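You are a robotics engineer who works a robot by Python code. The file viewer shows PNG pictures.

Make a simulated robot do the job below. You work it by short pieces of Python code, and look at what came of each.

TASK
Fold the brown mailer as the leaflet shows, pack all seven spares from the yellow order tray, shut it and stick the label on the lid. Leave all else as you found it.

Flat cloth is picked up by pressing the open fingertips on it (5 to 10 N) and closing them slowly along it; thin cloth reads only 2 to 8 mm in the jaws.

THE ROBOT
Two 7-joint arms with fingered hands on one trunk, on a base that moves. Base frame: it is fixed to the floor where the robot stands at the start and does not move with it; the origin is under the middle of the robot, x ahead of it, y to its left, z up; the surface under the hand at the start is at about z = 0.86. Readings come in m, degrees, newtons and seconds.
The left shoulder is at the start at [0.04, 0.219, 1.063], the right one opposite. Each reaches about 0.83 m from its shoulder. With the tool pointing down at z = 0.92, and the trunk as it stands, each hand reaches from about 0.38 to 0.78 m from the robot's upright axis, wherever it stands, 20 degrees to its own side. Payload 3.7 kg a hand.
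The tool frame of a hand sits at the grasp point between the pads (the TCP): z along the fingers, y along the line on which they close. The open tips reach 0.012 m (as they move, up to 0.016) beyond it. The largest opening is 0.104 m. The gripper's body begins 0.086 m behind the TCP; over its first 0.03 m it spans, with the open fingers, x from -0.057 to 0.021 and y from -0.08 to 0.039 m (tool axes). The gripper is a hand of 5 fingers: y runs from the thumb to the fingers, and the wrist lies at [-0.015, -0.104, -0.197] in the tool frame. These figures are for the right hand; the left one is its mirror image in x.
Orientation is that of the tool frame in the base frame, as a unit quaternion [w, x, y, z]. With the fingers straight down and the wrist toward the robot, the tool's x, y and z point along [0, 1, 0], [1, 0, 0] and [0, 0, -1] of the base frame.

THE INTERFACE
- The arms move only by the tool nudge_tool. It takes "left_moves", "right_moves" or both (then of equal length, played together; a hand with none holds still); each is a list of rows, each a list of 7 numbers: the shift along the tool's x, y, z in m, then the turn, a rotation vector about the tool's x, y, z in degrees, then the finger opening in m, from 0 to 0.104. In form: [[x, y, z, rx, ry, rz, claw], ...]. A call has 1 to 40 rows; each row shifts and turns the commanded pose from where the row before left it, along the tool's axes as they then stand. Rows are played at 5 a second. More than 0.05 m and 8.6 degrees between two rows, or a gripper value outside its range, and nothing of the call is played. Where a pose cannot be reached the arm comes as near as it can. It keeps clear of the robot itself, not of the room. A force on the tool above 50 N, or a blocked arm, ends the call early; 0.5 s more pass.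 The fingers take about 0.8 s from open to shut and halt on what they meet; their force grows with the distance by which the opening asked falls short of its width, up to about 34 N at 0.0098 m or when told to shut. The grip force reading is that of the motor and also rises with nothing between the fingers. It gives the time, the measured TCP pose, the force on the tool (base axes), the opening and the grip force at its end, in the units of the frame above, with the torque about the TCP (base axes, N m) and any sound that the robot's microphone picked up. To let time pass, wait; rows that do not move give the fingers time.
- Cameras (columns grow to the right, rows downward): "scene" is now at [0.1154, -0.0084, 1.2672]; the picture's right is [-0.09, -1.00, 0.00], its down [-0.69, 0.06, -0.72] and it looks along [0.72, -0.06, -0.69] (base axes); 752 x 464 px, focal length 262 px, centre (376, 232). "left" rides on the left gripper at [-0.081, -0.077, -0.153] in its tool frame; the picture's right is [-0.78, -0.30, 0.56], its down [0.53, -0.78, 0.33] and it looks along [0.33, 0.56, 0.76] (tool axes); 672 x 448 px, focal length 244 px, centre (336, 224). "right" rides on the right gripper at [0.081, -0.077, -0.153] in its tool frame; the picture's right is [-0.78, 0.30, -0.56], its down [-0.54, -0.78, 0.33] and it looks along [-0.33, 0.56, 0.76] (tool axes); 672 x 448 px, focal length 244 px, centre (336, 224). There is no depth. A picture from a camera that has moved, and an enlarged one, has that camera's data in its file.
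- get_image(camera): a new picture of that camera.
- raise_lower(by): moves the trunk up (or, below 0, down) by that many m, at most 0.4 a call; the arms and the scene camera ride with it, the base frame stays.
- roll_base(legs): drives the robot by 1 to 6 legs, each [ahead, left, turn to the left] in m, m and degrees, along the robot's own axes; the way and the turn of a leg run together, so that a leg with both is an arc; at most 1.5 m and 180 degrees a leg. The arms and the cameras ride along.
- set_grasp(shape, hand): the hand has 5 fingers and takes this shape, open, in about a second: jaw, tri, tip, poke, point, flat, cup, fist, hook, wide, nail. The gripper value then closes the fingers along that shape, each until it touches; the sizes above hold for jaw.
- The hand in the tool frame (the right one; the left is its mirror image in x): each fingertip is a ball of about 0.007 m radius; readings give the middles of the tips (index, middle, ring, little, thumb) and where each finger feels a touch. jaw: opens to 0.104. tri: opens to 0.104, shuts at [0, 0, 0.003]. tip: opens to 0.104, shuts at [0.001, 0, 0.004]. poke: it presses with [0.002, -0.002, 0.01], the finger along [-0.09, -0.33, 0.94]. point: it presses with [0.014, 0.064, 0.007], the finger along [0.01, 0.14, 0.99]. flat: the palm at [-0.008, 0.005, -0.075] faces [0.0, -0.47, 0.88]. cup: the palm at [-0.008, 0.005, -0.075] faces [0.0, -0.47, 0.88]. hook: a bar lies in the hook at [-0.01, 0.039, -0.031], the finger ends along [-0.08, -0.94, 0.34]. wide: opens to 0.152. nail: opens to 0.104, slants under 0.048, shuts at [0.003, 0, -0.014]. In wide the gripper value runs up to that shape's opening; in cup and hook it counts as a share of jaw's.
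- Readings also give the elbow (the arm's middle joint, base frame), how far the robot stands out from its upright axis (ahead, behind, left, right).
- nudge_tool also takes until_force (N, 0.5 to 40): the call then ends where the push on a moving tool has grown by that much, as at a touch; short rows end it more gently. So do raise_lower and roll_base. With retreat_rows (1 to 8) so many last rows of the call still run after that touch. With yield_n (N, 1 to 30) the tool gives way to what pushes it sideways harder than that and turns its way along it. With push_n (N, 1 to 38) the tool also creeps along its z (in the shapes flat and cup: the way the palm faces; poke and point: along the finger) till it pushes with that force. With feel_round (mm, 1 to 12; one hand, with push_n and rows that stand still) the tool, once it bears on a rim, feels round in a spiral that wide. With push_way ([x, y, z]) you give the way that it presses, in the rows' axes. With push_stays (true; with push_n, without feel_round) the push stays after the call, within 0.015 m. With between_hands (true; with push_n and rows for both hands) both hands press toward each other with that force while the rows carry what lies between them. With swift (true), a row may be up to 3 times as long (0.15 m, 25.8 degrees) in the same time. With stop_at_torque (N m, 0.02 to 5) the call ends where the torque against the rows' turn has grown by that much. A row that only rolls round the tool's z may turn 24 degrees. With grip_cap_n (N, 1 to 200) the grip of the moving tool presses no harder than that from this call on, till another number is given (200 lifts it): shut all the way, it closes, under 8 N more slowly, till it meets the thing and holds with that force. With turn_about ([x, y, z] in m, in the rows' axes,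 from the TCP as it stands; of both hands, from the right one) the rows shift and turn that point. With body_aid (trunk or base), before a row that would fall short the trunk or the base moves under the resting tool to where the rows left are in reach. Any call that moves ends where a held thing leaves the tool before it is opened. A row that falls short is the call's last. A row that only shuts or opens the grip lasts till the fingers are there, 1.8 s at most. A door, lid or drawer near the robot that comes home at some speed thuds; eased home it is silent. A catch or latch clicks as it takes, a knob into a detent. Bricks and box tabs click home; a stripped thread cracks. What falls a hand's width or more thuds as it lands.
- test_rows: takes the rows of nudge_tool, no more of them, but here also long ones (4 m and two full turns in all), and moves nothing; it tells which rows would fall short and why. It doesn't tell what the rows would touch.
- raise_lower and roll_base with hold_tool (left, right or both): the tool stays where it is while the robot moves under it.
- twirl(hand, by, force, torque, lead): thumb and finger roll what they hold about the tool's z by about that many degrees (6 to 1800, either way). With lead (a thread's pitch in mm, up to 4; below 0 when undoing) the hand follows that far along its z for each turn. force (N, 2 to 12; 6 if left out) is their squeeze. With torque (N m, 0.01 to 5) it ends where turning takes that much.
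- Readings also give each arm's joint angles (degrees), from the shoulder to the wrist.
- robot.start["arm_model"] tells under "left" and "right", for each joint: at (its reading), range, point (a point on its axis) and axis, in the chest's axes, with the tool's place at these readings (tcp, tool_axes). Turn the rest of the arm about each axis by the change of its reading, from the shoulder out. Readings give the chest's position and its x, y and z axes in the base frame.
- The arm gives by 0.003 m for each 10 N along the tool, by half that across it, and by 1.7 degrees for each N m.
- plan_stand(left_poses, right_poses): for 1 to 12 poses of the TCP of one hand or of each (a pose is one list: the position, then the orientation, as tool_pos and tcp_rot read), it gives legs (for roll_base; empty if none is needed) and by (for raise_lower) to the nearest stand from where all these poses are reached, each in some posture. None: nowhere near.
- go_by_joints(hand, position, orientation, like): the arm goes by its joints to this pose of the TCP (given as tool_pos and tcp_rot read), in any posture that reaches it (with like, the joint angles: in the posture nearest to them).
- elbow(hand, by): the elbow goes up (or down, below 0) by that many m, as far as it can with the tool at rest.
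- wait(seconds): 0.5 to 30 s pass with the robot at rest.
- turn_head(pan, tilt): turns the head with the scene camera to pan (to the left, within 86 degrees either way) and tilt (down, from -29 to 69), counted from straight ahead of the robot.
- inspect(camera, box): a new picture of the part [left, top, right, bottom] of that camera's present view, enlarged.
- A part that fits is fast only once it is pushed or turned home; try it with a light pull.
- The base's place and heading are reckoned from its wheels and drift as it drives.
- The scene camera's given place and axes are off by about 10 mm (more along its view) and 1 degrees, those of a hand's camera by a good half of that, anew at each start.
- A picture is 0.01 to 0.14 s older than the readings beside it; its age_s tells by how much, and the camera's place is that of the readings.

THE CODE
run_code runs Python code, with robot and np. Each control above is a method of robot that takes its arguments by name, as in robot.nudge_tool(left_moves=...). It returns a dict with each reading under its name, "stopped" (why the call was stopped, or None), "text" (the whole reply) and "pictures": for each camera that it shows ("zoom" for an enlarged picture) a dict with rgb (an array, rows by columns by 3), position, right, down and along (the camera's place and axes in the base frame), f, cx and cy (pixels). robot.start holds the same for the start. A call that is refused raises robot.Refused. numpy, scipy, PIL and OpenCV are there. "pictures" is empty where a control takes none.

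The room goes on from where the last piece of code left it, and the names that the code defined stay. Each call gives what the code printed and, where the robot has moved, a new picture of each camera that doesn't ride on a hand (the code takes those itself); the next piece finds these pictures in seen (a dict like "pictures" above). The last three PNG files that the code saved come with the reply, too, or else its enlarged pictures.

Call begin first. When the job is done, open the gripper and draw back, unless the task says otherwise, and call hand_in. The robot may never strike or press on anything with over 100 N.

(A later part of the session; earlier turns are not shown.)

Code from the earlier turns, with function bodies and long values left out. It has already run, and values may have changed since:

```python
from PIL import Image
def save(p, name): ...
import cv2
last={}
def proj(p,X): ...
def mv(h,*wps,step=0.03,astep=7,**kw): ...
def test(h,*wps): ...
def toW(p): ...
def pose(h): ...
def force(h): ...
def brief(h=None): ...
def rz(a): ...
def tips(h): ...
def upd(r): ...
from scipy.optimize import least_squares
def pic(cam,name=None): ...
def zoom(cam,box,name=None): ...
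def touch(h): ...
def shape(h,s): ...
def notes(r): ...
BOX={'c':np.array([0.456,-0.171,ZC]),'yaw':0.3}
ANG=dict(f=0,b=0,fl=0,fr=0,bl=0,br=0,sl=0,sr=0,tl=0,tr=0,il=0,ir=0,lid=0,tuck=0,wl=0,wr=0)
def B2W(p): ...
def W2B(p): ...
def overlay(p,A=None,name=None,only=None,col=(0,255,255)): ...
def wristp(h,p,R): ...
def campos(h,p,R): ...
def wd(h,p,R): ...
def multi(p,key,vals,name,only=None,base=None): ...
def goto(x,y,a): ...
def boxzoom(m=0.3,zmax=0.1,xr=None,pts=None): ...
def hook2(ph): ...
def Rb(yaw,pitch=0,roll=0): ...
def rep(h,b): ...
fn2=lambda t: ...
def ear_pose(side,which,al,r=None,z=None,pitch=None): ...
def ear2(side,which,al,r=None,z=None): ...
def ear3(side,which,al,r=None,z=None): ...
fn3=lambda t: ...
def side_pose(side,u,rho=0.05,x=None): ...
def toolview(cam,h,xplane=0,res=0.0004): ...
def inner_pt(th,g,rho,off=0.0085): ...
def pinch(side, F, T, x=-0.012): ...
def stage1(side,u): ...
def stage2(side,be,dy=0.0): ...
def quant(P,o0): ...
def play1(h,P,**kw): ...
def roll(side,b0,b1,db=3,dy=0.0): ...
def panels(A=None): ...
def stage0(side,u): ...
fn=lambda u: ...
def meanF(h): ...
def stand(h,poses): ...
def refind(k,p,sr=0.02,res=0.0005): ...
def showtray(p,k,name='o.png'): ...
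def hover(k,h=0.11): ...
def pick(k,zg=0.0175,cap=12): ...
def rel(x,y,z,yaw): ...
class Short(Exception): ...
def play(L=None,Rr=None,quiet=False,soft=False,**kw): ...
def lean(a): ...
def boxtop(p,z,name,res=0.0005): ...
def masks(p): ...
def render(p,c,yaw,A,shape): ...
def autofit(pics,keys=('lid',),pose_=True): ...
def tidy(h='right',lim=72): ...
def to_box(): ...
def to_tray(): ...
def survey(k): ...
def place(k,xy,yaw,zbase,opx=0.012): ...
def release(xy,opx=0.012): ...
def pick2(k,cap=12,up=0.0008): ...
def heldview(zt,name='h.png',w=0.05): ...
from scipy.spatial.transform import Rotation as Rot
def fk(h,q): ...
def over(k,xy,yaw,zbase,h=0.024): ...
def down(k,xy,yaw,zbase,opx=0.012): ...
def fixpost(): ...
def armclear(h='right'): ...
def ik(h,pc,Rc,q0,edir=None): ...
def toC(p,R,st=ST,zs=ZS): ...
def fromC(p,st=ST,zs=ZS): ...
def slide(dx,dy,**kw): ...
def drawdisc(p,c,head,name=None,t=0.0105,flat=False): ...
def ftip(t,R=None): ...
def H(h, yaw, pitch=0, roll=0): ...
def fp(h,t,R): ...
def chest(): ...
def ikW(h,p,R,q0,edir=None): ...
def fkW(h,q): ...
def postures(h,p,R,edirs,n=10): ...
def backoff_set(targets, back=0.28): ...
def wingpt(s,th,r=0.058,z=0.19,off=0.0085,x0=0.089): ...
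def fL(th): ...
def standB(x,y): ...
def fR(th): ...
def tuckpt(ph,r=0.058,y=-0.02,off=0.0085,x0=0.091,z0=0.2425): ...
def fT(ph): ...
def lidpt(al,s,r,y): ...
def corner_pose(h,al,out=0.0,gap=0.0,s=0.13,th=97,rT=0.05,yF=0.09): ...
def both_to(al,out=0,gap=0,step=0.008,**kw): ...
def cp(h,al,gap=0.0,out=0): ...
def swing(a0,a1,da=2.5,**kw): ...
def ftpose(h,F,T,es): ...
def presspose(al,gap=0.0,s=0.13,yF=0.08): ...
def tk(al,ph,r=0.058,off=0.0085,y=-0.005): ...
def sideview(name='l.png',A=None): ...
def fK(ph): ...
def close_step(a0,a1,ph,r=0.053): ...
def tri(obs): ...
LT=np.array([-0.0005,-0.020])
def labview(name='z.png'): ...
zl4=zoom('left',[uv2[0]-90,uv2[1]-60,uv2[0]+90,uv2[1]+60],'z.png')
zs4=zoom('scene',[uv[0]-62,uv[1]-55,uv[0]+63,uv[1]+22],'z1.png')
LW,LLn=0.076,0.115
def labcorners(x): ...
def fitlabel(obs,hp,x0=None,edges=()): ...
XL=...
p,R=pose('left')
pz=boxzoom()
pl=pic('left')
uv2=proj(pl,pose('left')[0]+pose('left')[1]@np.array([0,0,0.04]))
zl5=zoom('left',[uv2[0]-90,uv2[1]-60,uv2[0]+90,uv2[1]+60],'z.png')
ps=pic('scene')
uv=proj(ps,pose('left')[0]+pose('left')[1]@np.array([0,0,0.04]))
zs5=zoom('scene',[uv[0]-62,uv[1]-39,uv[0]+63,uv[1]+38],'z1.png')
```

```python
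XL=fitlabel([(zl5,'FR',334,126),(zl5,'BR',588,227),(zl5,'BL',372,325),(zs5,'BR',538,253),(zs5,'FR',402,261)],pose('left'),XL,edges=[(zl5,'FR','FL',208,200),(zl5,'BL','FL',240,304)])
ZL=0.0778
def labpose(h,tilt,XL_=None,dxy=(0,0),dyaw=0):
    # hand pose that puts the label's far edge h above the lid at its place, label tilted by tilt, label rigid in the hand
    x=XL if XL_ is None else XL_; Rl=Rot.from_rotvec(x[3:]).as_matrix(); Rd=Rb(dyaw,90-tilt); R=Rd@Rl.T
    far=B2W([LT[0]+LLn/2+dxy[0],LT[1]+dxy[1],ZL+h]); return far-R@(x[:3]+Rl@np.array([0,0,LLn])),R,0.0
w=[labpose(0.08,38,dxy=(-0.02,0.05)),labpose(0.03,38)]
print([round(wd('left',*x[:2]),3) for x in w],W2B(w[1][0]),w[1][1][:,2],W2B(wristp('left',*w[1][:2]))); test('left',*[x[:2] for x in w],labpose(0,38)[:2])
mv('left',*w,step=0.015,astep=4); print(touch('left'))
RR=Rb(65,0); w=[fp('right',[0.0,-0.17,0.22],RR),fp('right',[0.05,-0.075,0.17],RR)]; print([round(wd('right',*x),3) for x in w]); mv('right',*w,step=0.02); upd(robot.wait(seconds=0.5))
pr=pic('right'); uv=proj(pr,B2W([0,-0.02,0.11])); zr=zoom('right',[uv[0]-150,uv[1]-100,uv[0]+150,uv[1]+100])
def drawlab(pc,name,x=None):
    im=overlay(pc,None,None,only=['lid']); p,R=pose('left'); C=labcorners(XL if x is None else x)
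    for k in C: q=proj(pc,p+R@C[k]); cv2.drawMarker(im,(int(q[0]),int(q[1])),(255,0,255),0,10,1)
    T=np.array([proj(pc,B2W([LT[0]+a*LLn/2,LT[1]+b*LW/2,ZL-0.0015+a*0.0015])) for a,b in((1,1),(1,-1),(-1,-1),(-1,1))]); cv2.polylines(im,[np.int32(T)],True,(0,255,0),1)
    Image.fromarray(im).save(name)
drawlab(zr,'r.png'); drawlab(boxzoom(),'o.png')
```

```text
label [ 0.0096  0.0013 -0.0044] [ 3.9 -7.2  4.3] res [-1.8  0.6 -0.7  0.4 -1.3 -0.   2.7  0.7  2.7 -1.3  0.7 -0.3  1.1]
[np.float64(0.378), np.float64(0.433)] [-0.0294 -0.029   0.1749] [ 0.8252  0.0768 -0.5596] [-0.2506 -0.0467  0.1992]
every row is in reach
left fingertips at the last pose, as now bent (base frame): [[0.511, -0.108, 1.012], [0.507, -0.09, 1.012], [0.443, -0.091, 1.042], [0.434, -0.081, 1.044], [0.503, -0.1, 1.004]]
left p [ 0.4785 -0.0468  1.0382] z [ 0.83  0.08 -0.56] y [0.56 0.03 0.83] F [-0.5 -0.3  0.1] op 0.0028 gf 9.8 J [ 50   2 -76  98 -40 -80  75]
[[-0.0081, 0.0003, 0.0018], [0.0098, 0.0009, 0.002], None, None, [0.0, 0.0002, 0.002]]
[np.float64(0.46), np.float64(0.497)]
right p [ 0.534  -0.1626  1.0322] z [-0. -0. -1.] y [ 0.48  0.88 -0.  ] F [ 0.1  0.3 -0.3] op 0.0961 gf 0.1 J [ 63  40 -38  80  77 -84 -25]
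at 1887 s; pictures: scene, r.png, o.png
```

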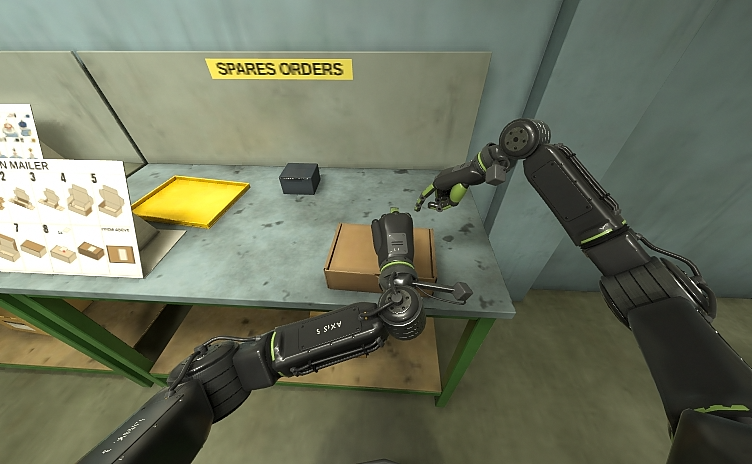

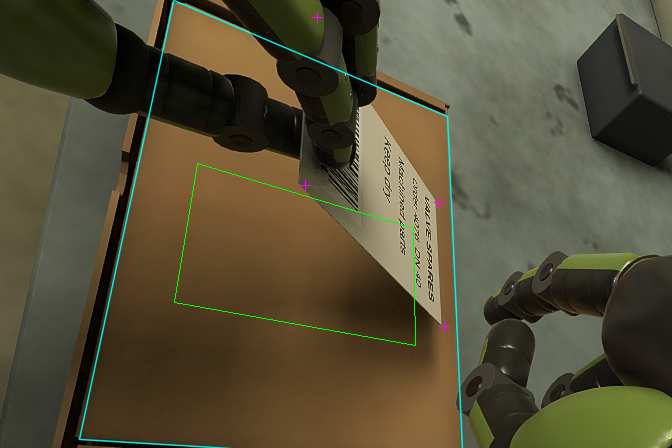

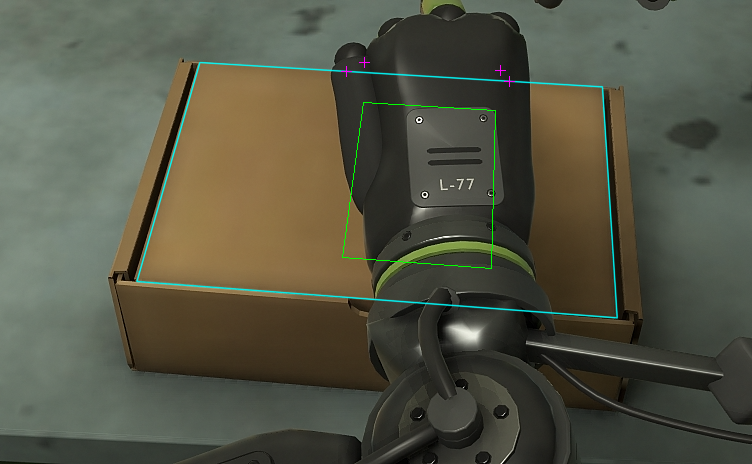

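```python
w=[labpose(0.02,30),labpose(0.01,26),labpose(0.003,26)]; print(W2B(w[-1][0]),W2B(wristp('left',*w[-1][:2])),W2B(campos('left',*w[-1][:2]))); test('left',*[x[:2] for x in w])
mv('left',*w,step=0.005,astep=2.5); upd(robot.wait(seconds=0.5)); print(W2B(pose('left')[0])-W2B(w[-1][0]),touch('left'),W2B(toW(last['left_elbow'])))
mv('right',fp('right',[0.055,-0.075,0.14],RR),step=0.01,quiet=True); upd(robot.wait(seconds=0.5))
pr=pic('right'); uv=proj(pr,B2W([0,-0.02,0.10])); zr=zoom('right',[uv[0]-150,uv[1]-100,uv[0]+150,uv[1]+100]); drawlab(zr,'r.png')
pl=pic('left'); uv2=proj(pl,pose('left')[0]+pose('left')[1]@np.array([0,-0.01,0.04])); zl6=zoom('left',[uv2[0]-90,uv2[1]-60,uv2[0]+90,uv2[1]+60]); drawlab(zl6,'l.png')
```

```text
[-0.0415 -0.029   0.1285] [-0.2629 -0.0467  0.1062] [-0.1986 -0.1342  0.1162]
every row is in reach
left fingertips at the last pose, as now bent (base frame): [[0.497, -0.107, 0.996], [0.493, -0.091, 0.997], [0.424, -0.093, 1.013], [0.415, -0.083, 1.013], [0.491, -0.101, 0.987]]
left p [ 0.4655 -0.0447  0.9925] z [ 0.92  0.07 -0.38] y [0.38 0.04 0.93] F [-0.   0.4 -0.5] op 0.002 gf 9.8 J [ 45   4 -85  90 -60 -79  93]
[-0.0003  0.0008  0.0007] [[-0.0084, -0.0011, 0.0028], [0.0088, 0.0008, 0.0023], None, None, [-0.0001, -0.0004, 0.0015]] [-0.3759  0.2274  0.1166]
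at 1892 s; pictures: scene, r.png, l.png
```

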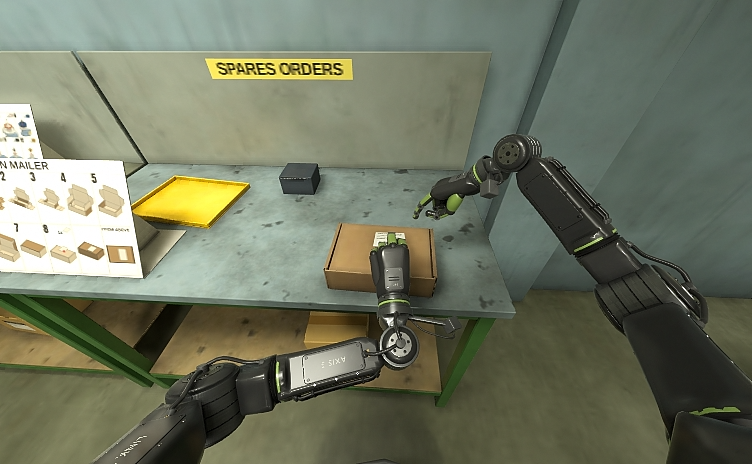

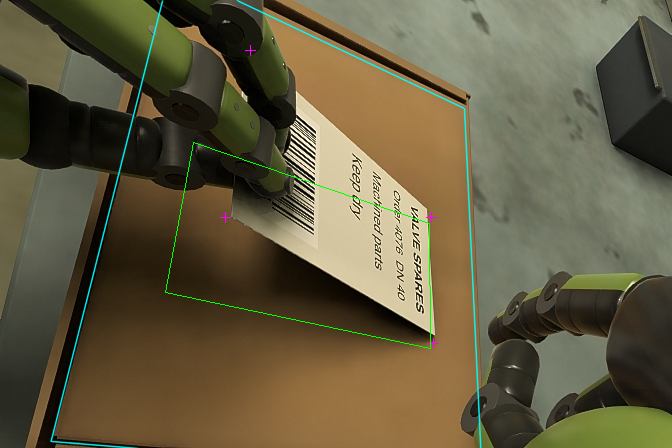

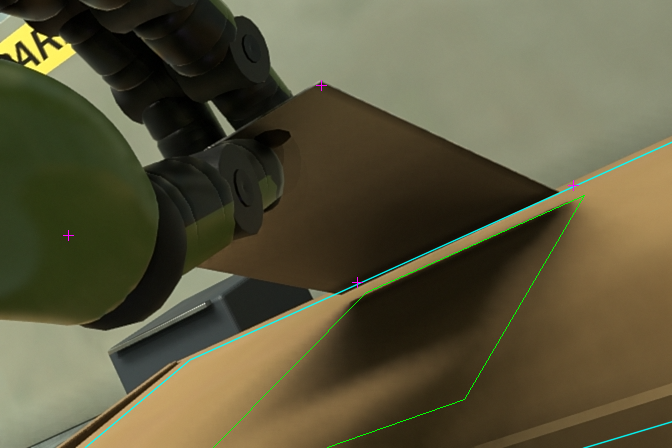

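```python
XL=fitlabel([(zl6,'FR',322,83),(zl6,'BR',561,192),(zl6,'BL',342,295),(zr,'BR',435,334),(zr,'BL',428,208),(zr,'FR',231,217)],pose('left'),XL,edges=[(zl6,'FR','FL',235,133),(zl6,'BL','FL',200,268)])
p,R=pose('left'); print({k:W2B(p+R@v) for k,v in labcorners(XL).items()})
w=labpose(0.003,26); mv('left',w,step=0.003,astep=1.5); upd(robot.wait(seconds=0.5))
pr=pic('right'); zr=zoom('right',[uv[0]-150,uv[1]-100,uv[0]+150,uv[1]+100]); drawlab(zr,'r.png')
pl=pic('left'); zl6=zoom('left',[uv2[0]-90,uv2[1]-60,uv2[0]+90,uv2[1]+60]); drawlab(zl6,'l.png')
```

```text
label [ 0.01    0.0015 -0.0047] [ 4.4 -4.8  2.6] res [-0.2 -0.7 -2.6  0.8  0.8 -0.6  0.1  1.2 -1.8  1.6  0.  -0.5  1.5 -1.4
  0.3]
{'FL': array([-0.0489,  0.019 ,  0.1321]), 'FR': array([-0.0451, -0.0569,  0.1326]), 'BL': array([0.0538, 0.0239, 0.0807]), 'BR': array([ 0.0577, -0.052 ,  0.0812])}
left p [ 0.4653 -0.0455  0.9915] z [ 0.93  0.03 -0.37] y [0.37 0.02 0.93] F [ 0.5 -0.9  1. ] op 0.0008 gf 10.3 J [ 45   5 -86  91 -61 -77  94]
at 1893 s; pictures: scene, r.png, l.png
```

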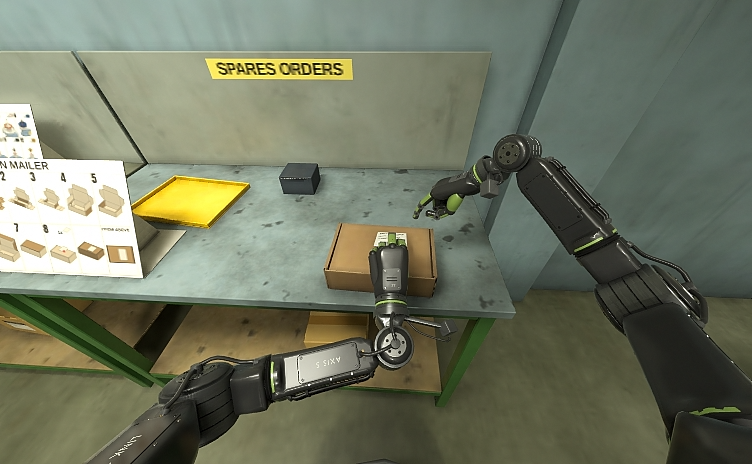

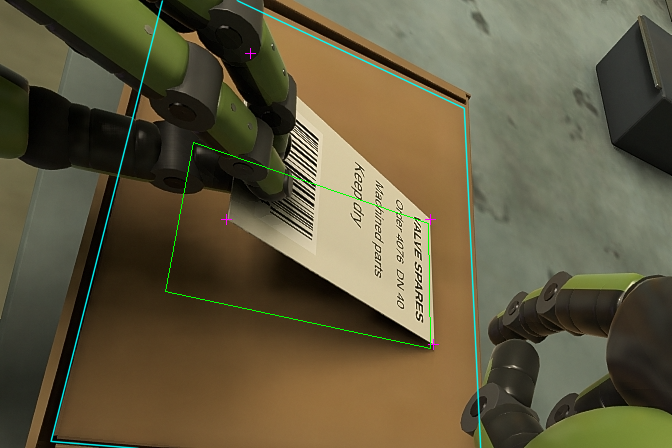

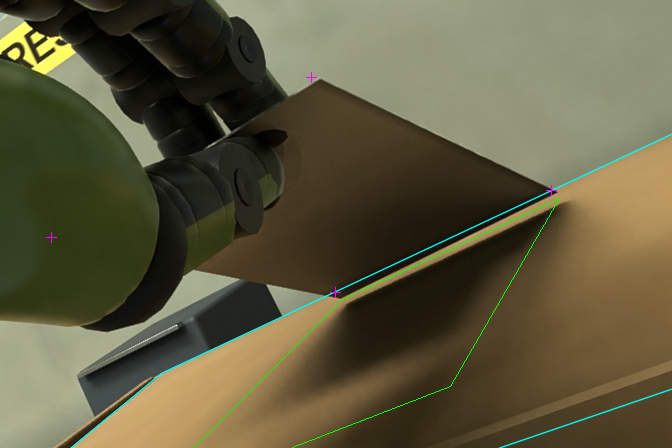

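```python
p0,R0,_=labpose(0.0,26); Lg=0.108; Rz_=rz(BOX['yaw'])
def larc(t): return (p0+Rz_@np.array([-Lg*(np.cos(np.radians(t))-np.cos(np.radians(26))),0,Lg*(np.sin(np.radians(t))-np.sin(np.radians(26)))]),R0,0.0)
r=mv('left',larc(26),larc(23),larc(20),larc(17),step=0.002,until_force=2.5); upd(robot.wait(seconds=0.5)); print(W2B(pose('left')[0]),touch('left'),meanF('left'))
pr=pic('right'); zr=zoom('right',[uv[0]-150,uv[1]-100,uv[0]+150,uv[1]+100]); drawlab(zr,'r.png')
pl=pic('left'); zl6=zoom('left',[uv2[0]-90,uv2[1]-60,uv2[0]+90,uv2[1]+60]); drawlab(zl6,'l.png')
```

```text
left p [ 0.4596 -0.0455  0.9719] z [ 0.93  0.02 -0.36] y [0.36 0.02 0.93] F [-0.1  0.5  0.7] op 0.0002 gf 10.5 J [ 43   6 -87  89 -64 -76  97]
[-0.0473 -0.0296  0.1088] [[-0.0075, -0.0009, 0.0043], [0.0093, 0.0001, 0.003], None, None, [0.0004, -0.0008, 0.0022]] [-0.16  0.16  0.38]
at 1897 s; pictures: scene, r.png, l.png
```

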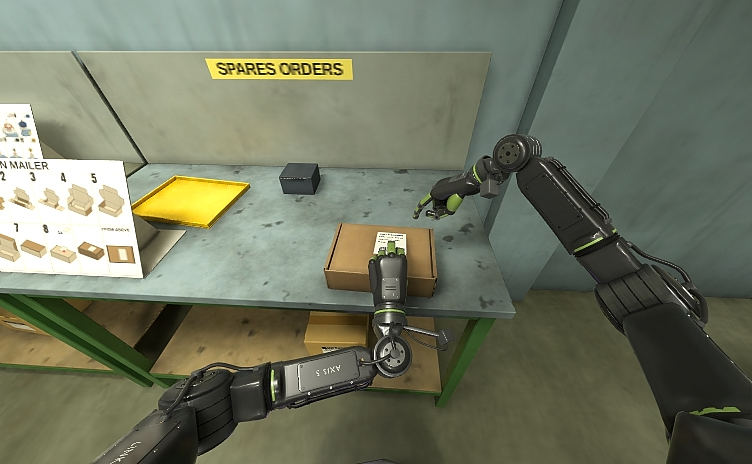

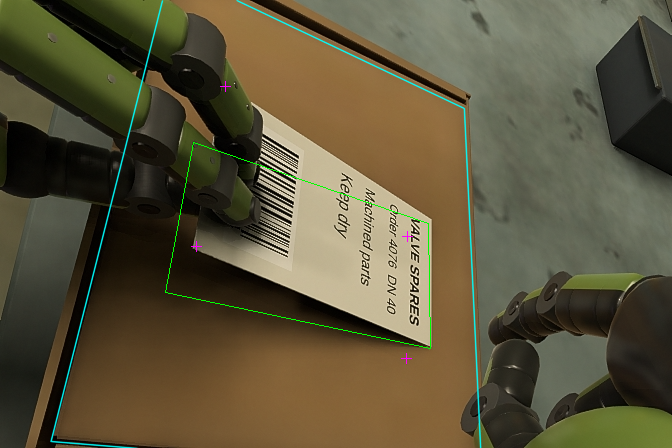

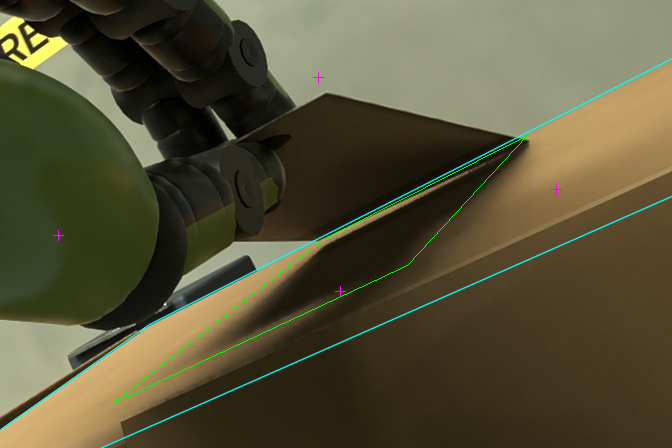

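```python
mv('right',fp('right',[0.049,-0.02,0.125],RR),fp('right',[0.049,-0.02,0.097],RR),step=0.008,quiet=True); upd(robot.wait(seconds=0.5)); e=W2B(tips('right')[0])-[0.049,-0.02,0.097]; print(e)
r=mv('right',fp('right',[0.049-0.5*e[0],-0.02-0.5*e[1],0.083],RR),step=0.002,until_force=3.5); print(W2B(tips('right')[0]),meanF('right'),meanF('left'),touch('left'))
pr=pic('right'); uv=proj(pr,B2W([0,-0.02,0.09])); zr=zoom('right',[uv[0]-150,uv[1]-100,uv[0]+150,uv[1]+100]); drawlab(zr,'r.png')
pl=pic('left'); zl6=zoom('left',[uv2[0]-90,uv2[1]-60,uv2[0]+90,uv2[1]+60]); drawlab(zl6,'l.png')
```

```text
[ 0.0007 -0.0017 -0.0016]
right p [ 0.5371 -0.1059  0.9477] z [ 0.  0. -1.] y [0.49 0.87 0.  ] F [ 0.9 -1.3  2.4] op 0.0 gf 0.2 J [ 56  33 -41  78  70 -74 -24]
[ 0.0474 -0.0214  0.0845] [ 0.18 -0.94  2.36] [-0.28  0.43  0.11] [[-0.0082, -0.0015, 0.0037], [0.0092, -0.0006, 0.0032], None, None, [0.0008, -0.0014, 0.0015]]
at 1904 s; pictures: scene, r.png, l.png
```

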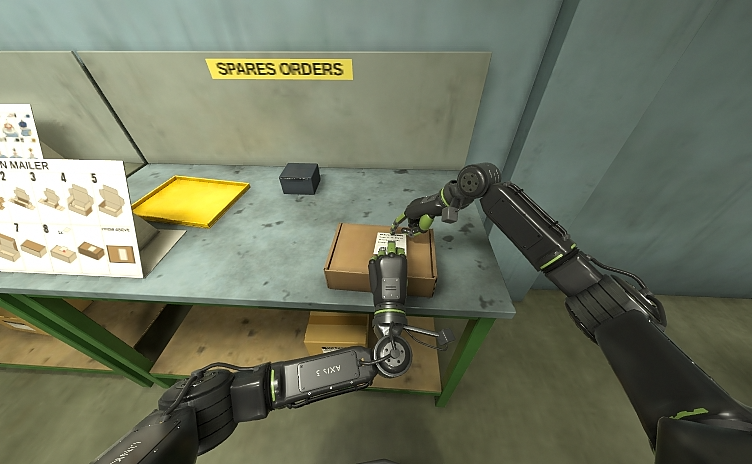

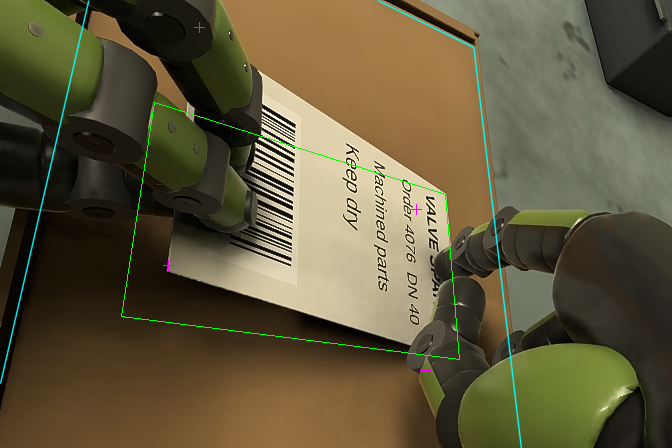

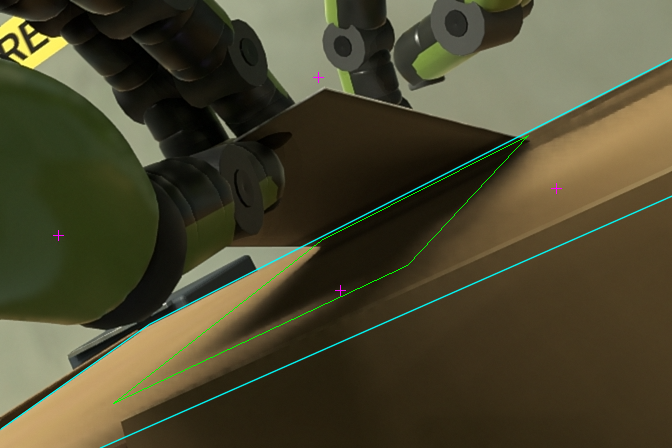

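```python
p,R=pose('right'); r=play1('right',[(p,R,0.0)]*4,push_n=4,push_stays=True); print(r['stopped'],meanF('right'))
p,R=pose('left'); th=tips('left')[4]; print(W2B(th))
def thumbpose(t,R,op): return np.array(t)-R@np.array([0,-(op/2+0.0075),0.0025]),R,op
R1=Rb(3,90-36)
w=[thumbpose(th,R,0.008),thumbpose(th,R,0.02),thumbpose(th+Rz_@np.array([-0.001,0,-0.004]),R1,0.02),thumbpose(th+Rz_@np.array([-0.003,0,-0.011]),R1,0.02)]
print([W2B(x[0]) for x in w]); r=mv('left',*w,step=0.002,astep=2.5); print(W2B(tips('left')[4]),meanF('left'),meanF('right'),touch('left'))
pr=pic('right'); zr=zoom('right',[uv[0]-150,uv[1]-100,uv[0]+150,uv[1]+100]); drawlab(zr,'r.png')
pl=pic('left'); zl6=zoom('left',[uv2[0]-90,uv2[1]-60,uv2[0]+90,uv2[1]+60]); drawlab(zl6,'l.png')
```

```text
>> right_still pressing with: 4
  >> right_still pressing with: 4
None [ 0.61 -0.29  4.27]
[-0.0475 -0.0299  0.1037]
[array([-0.0456, -0.0296,  0.1153]), array([-0.0435, -0.0294,  0.1209]), array([-0.0402, -0.0295,  0.1153]), array([-0.0422, -0.0295,  0.1083])]
  >> right_still pressing with: 4
left p [ 0.4645 -0.0473  0.9716] z [ 0.81 -0.01 -0.59] y [ 0.59 -0.01  0.81] F [0.1 0.8 0.1] op 0.0205 gf 0.0 J [ 45   7 -81  97 -43 -73  83]
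  >> right_still pressing with: 4
  >> right_still pressing with: 4
[-0.0509 -0.0311  0.0916] [ 0.25  0.02 -0.36] [0.45 0.36 4.29] [None, None, None, None, [0.001, -0.0134, -0.0034]]
at 1911 s; pictures: scene, r.png, l.png
```

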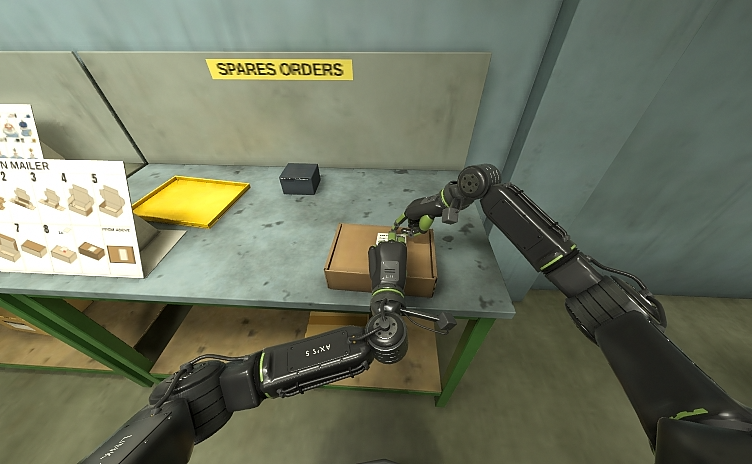

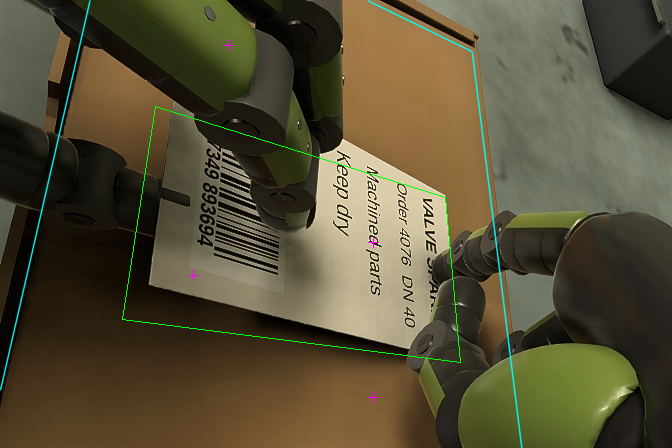

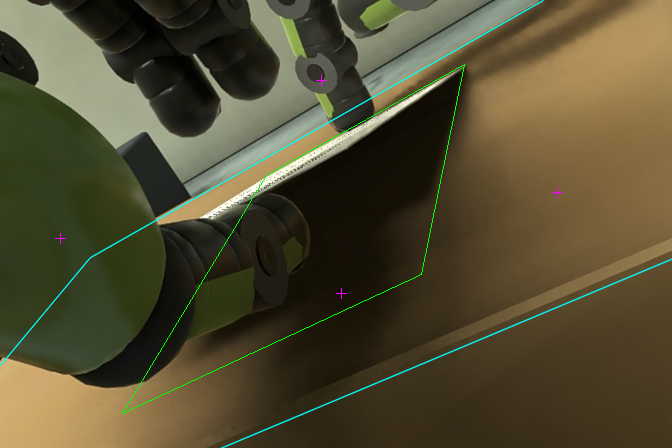

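```python
p,R=pose('left'); r=mv('left',(p+Rz_@np.array([-0.004,0,-0.002]),R,0.02),(p+Rz_@np.array([-0.024,0,-0.002]),R,0.02),step=0.0015); print(W2B(tips('left')[4]),meanF('left'),meanF('right'),touch('left'))
mv('left',(p+Rz_@np.array([-0.035,0.0,0.025]),R,0.02),step=0.008,quiet=True)
pr=pic('right'); zr=zoom('right',[uv[0]-150,uv[1]-100,uv[0]+150,uv[1]+100]); drawlab(zr,'r.png')
pl=pic('left'); q=proj(pl,B2W([0,-0.02,0.078])); zl6=zoom('left',[q[0]-105,q[1]-70,q[0]+105,q[1]+70],'l.png');
```

```text
>> right_still pressing with: 4
left p [ 0.4402 -0.0451  0.9713] z [ 0.81 -0.01 -0.59] y [ 0.59 -0.01  0.81] F [0.7 0.4 0. ] op 0.0199 gf 0.0 J [ 44   8 -82 102 -44 -76  82]
  >> right_still pressing with: 4
  >> right_still pressing with: 4
[-0.0753 -0.0303  0.0913] [-0.28 -0.07 -0.06] [-0.34 -1.03  3.27] None
  >> right_still pressing with: 4
at 1917 s; pictures: scene, r.png, l.png
```

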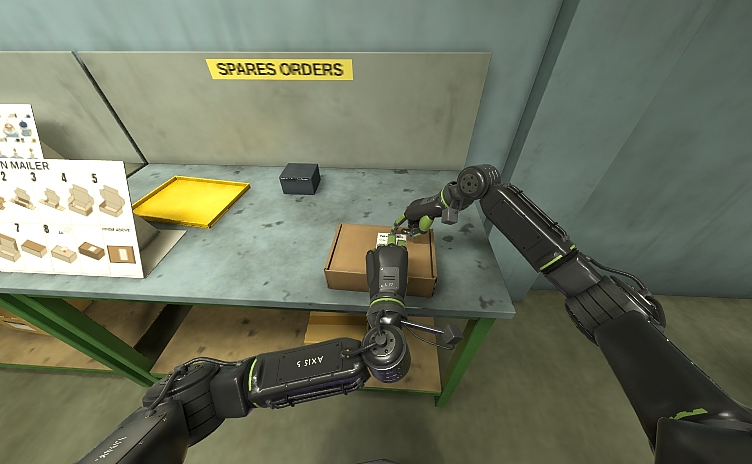

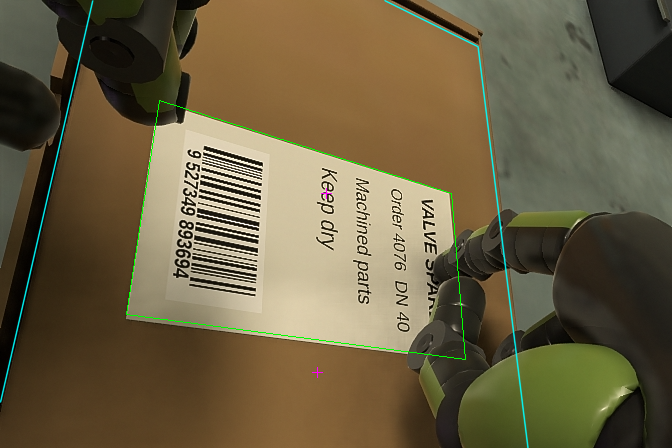

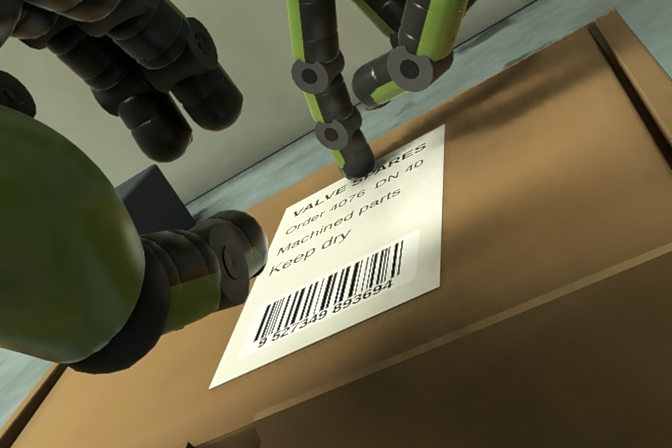

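```python
p,R=pose('left'); mv('left',(p+Rz_@np.array([0.0,0.03,0.04]),R,0.03),(B2W([-0.02,0.24,0.20]),Rb(-15,35),0.05),step=0.02)
def dab(x,y,F=8):
    mv('right',fp('right',[x,y,0.097],RR),step=0.012,quiet=True)
    r=mv('right',fp('right',[x,y,0.079],RR),step=0.003,until_force=1.5,quiet=True)
    p,R=pose('right'); r=play1('right',[(p,R,0.0)]*7,push_n=F); f=np.round(force('right'),1); t=W2B(tips('right')[0])
    lift_=fp('right',[x,y,0.097],RR); mv('right',lift_,step=0.006,quiet=True); print((x,y),'F',f,'z',round(t[2],4))
p,R=pose('right'); mv('right',(p+[0,0,0.014],R),step=0.005,quiet=True)
for x,y in((0.0,-0.02),(0.045,-0.02),(0.047,0.008),(0.047,-0.048),(0.0,-0.048),(0.0,0.008),(-0.047,0.008),(-0.047,-0.02),(-0.047,-0.048)): dab(x,y)
mv('right',fp('right',[0.03,-0.09,0.15],RR),step=0.015); upd(robot.wait(seconds=0.5))
pr=pic('right'); uv=proj(pr,B2W([0,-0.02,0.08])); zr=zoom('right',[uv[0]-150,uv[1]-100,uv[0]+150,uv[1]+100]); drawlab(zr,'r.png'); drawlab(boxzoom(),'o.png')
```

```text
>> right_still pressing with: 4
left p [0.5062 0.2245 1.0652] z [ 0.55 -0.18 -0.82] y [ 0.77 -0.26  0.58] F [ 0.3 -0.1  1. ] op 0.0494 gf 0.0 J [ 76  54 -79 103  38 -28  47]
(0.0, -0.02) F [-1.7 -2.   7.4] z 0.0815
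(0.045, -0.02) F [-1.  -2.5  6.7] z 0.0817
(0.047, 0.008) F [-1.9 -2.3  7.7] z 0.0819
(0.047, -0.048) F [-0.4 -3.   7.6] z 0.0809
(0.0, -0.048) F [-1.6 -1.8  8.2] z 0.0799
(0.0, 0.008) F [-1.3 -1.8  7.8] z 0.0815
(-0.047, 0.008) F [-2.2 -2.1  6.6] z 0.0786
(-0.047, -0.02) F [-1.9 -2.1  7.1] z 0.0783
(-0.047, -0.048) F [-1.8 -1.1  8.5] z 0.0791
right p [ 0.5133 -0.1753  1.0139] z [-0. -0. -1.] y [ 0.48  0.88 -0.  ] F [-0.3  0.8  0.1] op 0.0 gf 0.0 J [ 57  43 -34  86  77 -84 -24]
at 1979 s; pictures: scene, r.png, o.png
```

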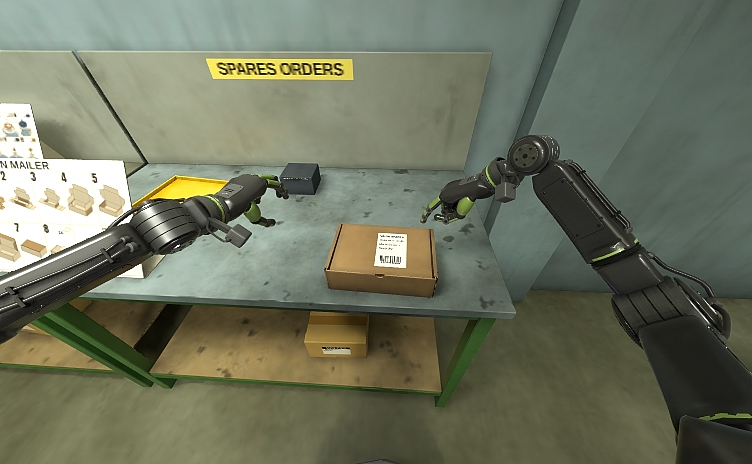

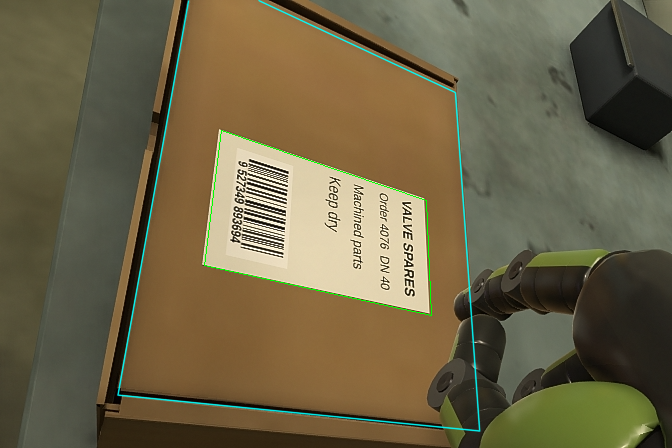

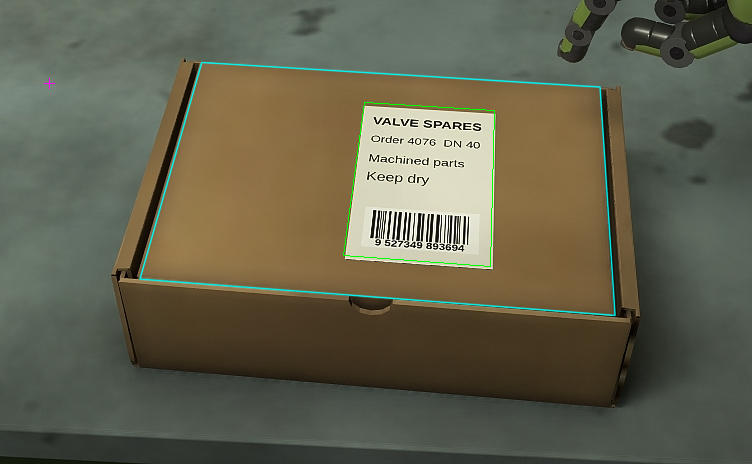

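```python
def stroke(a,b,F=5):
    mv('right',fp('right',[*a,0.10],RR),step=0.012,quiet=True)
    mv('right',fp('right',[*a,0.077],RR),step=0.003,until_force=1.5,quiet=True)
    p,R=pose('right'); d=Rz_@np.array([b[0]-a[0],b[1]-a[1],0]); P=[(p,R,0.0)]*3+[(p+d*s+[0,0,0.003*s*(b[0]>a[0]+0.01)],R,0.0) for s in np.linspace(0,1,19)[1:]]
    r=play1('right',P,push_n=F); print(r['stopped'],np.round(force('right'),1),W2B(tips('right')[0]))
    p,R=pose('right'); mv('right',(p+[0,0,0.018],R),step=0.006,quiet=True)
stroke((-0.046,0.006),(0.046,0.006)); stroke((-0.046,-0.046),(0.046,-0.046)); stroke((-0.046,-0.02),(0.046,-0.02))
mv('right',fp('right',[0.03,-0.09,0.15],RR),step=0.015); upd(robot.wait(seconds=0.5))
pz=boxzoom(); autofit([pz],keys=()); pr=pic('right'); uv=proj(pr,B2W([0,-0.02,0.08])); zr=zoom('right',[uv[0]-150,uv[1]-100,uv[0]+150,uv[1]+100]); drawlab(zr,'r.png'); drawlab(pz,'o.png')
```

```text
None [-2.1  0.4  4.9] [0.0443 0.0043 0.0809]
None [-1.6 -0.4  5.4] [ 0.0443 -0.0451  0.0821]
None [-2.  -0.9  4.8] [ 0.0435 -0.02    0.0844]
right p [ 0.513  -0.1751  1.01  ] z [ 0.  0. -1.] y [0.48 0.88 0.  ] F [0.6 0.3 0.2] op 0.0002 gf 0.1 J [ 55  42 -32  86  76 -84 -25]
fit [ 0.5088 -0.0192] -3.73 {}
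at 2013 s; pictures: scene, r.png, o.png
```

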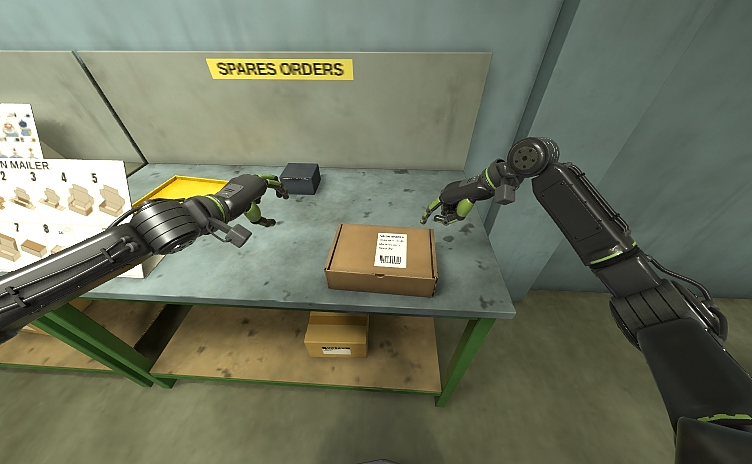

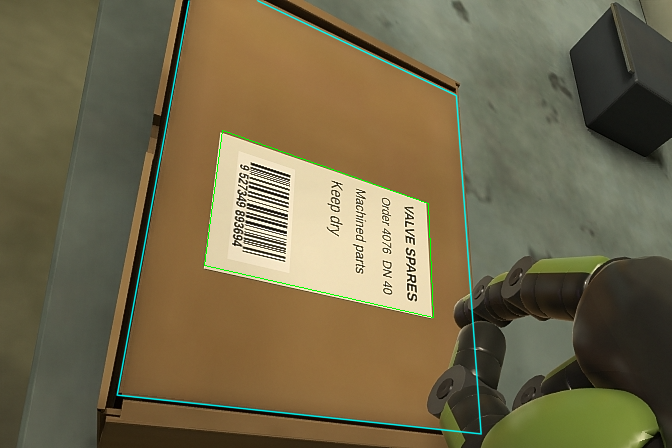

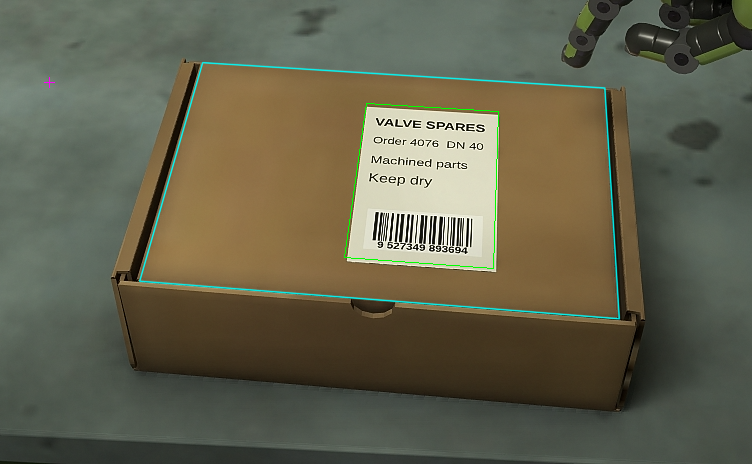

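```python
mv('right',fp('right',[0.0,-0.16,0.22],RR),rel(0.42,-0.30,1.14,30),step=0.03,quiet=True)
p,R=pose('left'); mv('left',(p+[-0.05,0.03,0.07],R,0.05),step=0.03,quiet=True)
r=upd(robot.roll_base(legs=[[-0.14,0,0]])); notes(r); shape('left','jaw'); shape('right','jaw')
upd(robot.turn_head(pan=-6,tilt=36)); upd(robot.wait(seconds=20)); brief('left'); brief('right')
pz=boxzoom(); autofit([pz],keys=()); save(pz,'z.png'); multi(pz,'lid',[86,89,92],'o.png')
upd(robot.turn_head(pan=12,tilt=30)); ps=pic('scene'); q=proj(ps,np.array([0.78,0.62,0.92])); zoom('scene',[max(0,q[0]-200),max(0,q[1]-110),q[0]+200,q[1]+137],'z2.png');
```

```text
left jaw 0.0938 [[-0.0056, 0.0577, 0.0025], [0.0107, 0.0589, 0.0039], [0.0273, 0.0528, 0.0017], [0.0442, 0.0481, -0.015], [0.0004, -0.0583, 0.0009]]
right jaw 0.0988 [[0.0055, 0.0586, 0.003], [-0.0114, 0.0551, 0.0051], [-0.0266, 0.0498, 0.0022], [-0.0446, 0.0472, -0.0146], [0.0014, -0.0542, 0.0033]]
left p [0.3182 0.2305 1.1349] z [ 0.55 -0.18 -0.82] y [ 0.78 -0.26  0.57] F [ 0.5 -0.2  0.1] op 0.095 gf 0.2 J [ 86  65 -80 112  55 -31  38]
right p [ 0.251  -0.2738  1.1398] z [-0.  0. -1.] y [ 0.76  0.64 -0.  ] F [ 0.2 -0.  -0.2] op 0.0982 gf 0.2 J [ 56  65 -18 117  86 -96  12]
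fit [ 0.5088 -0.0186] -3.67 {}
at 2045 s; pictures: scene, z.png, o.png, z2.png
```

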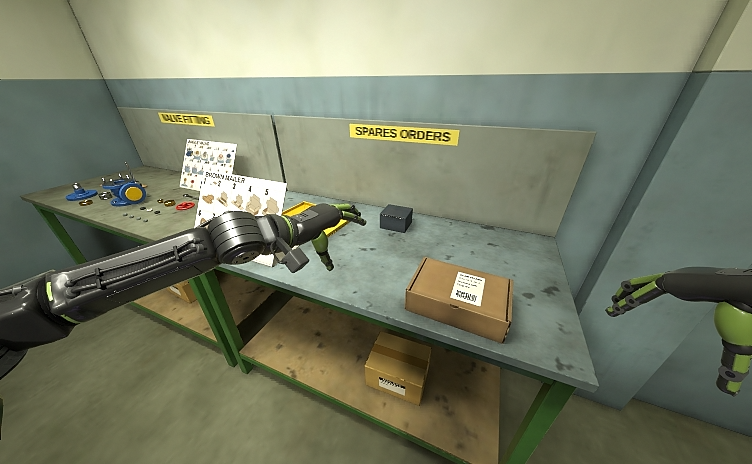

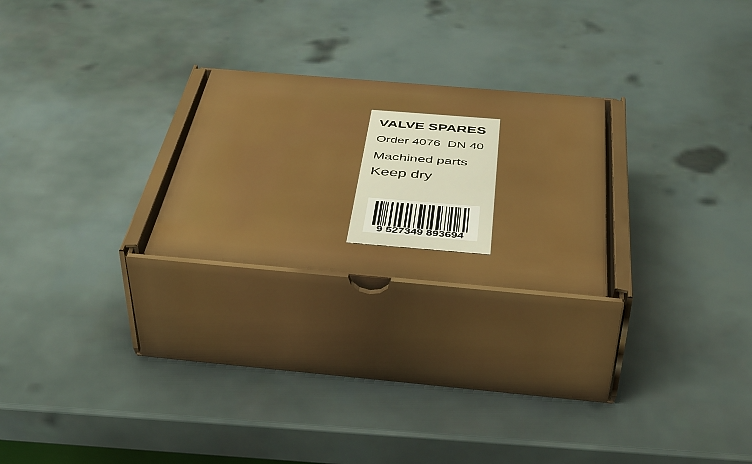

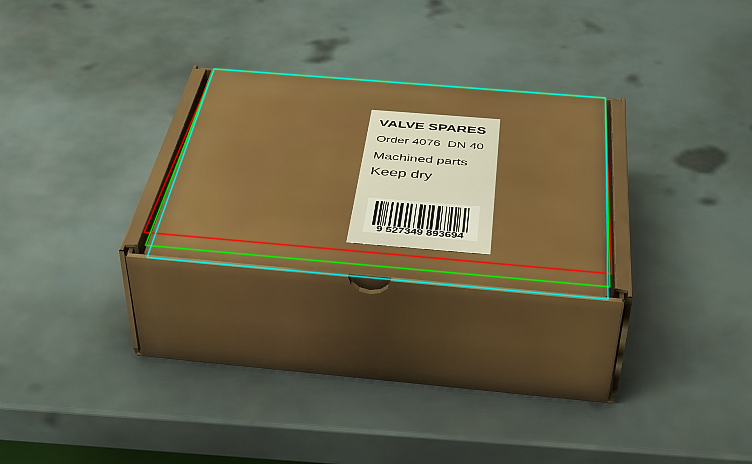

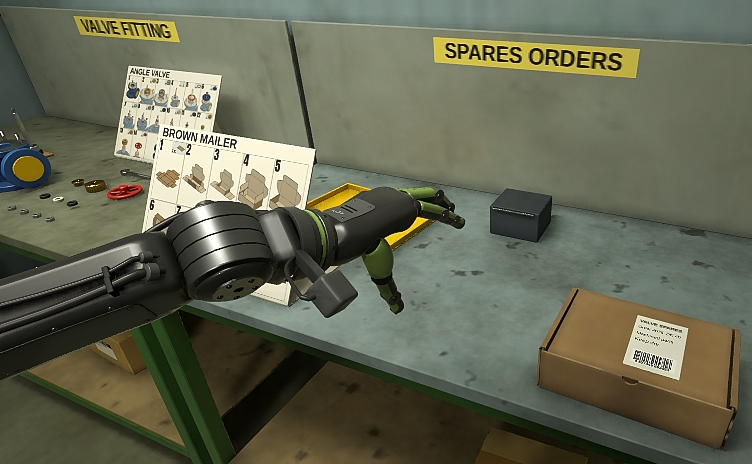

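Request:
hand_in()

```text
Handed in.
```

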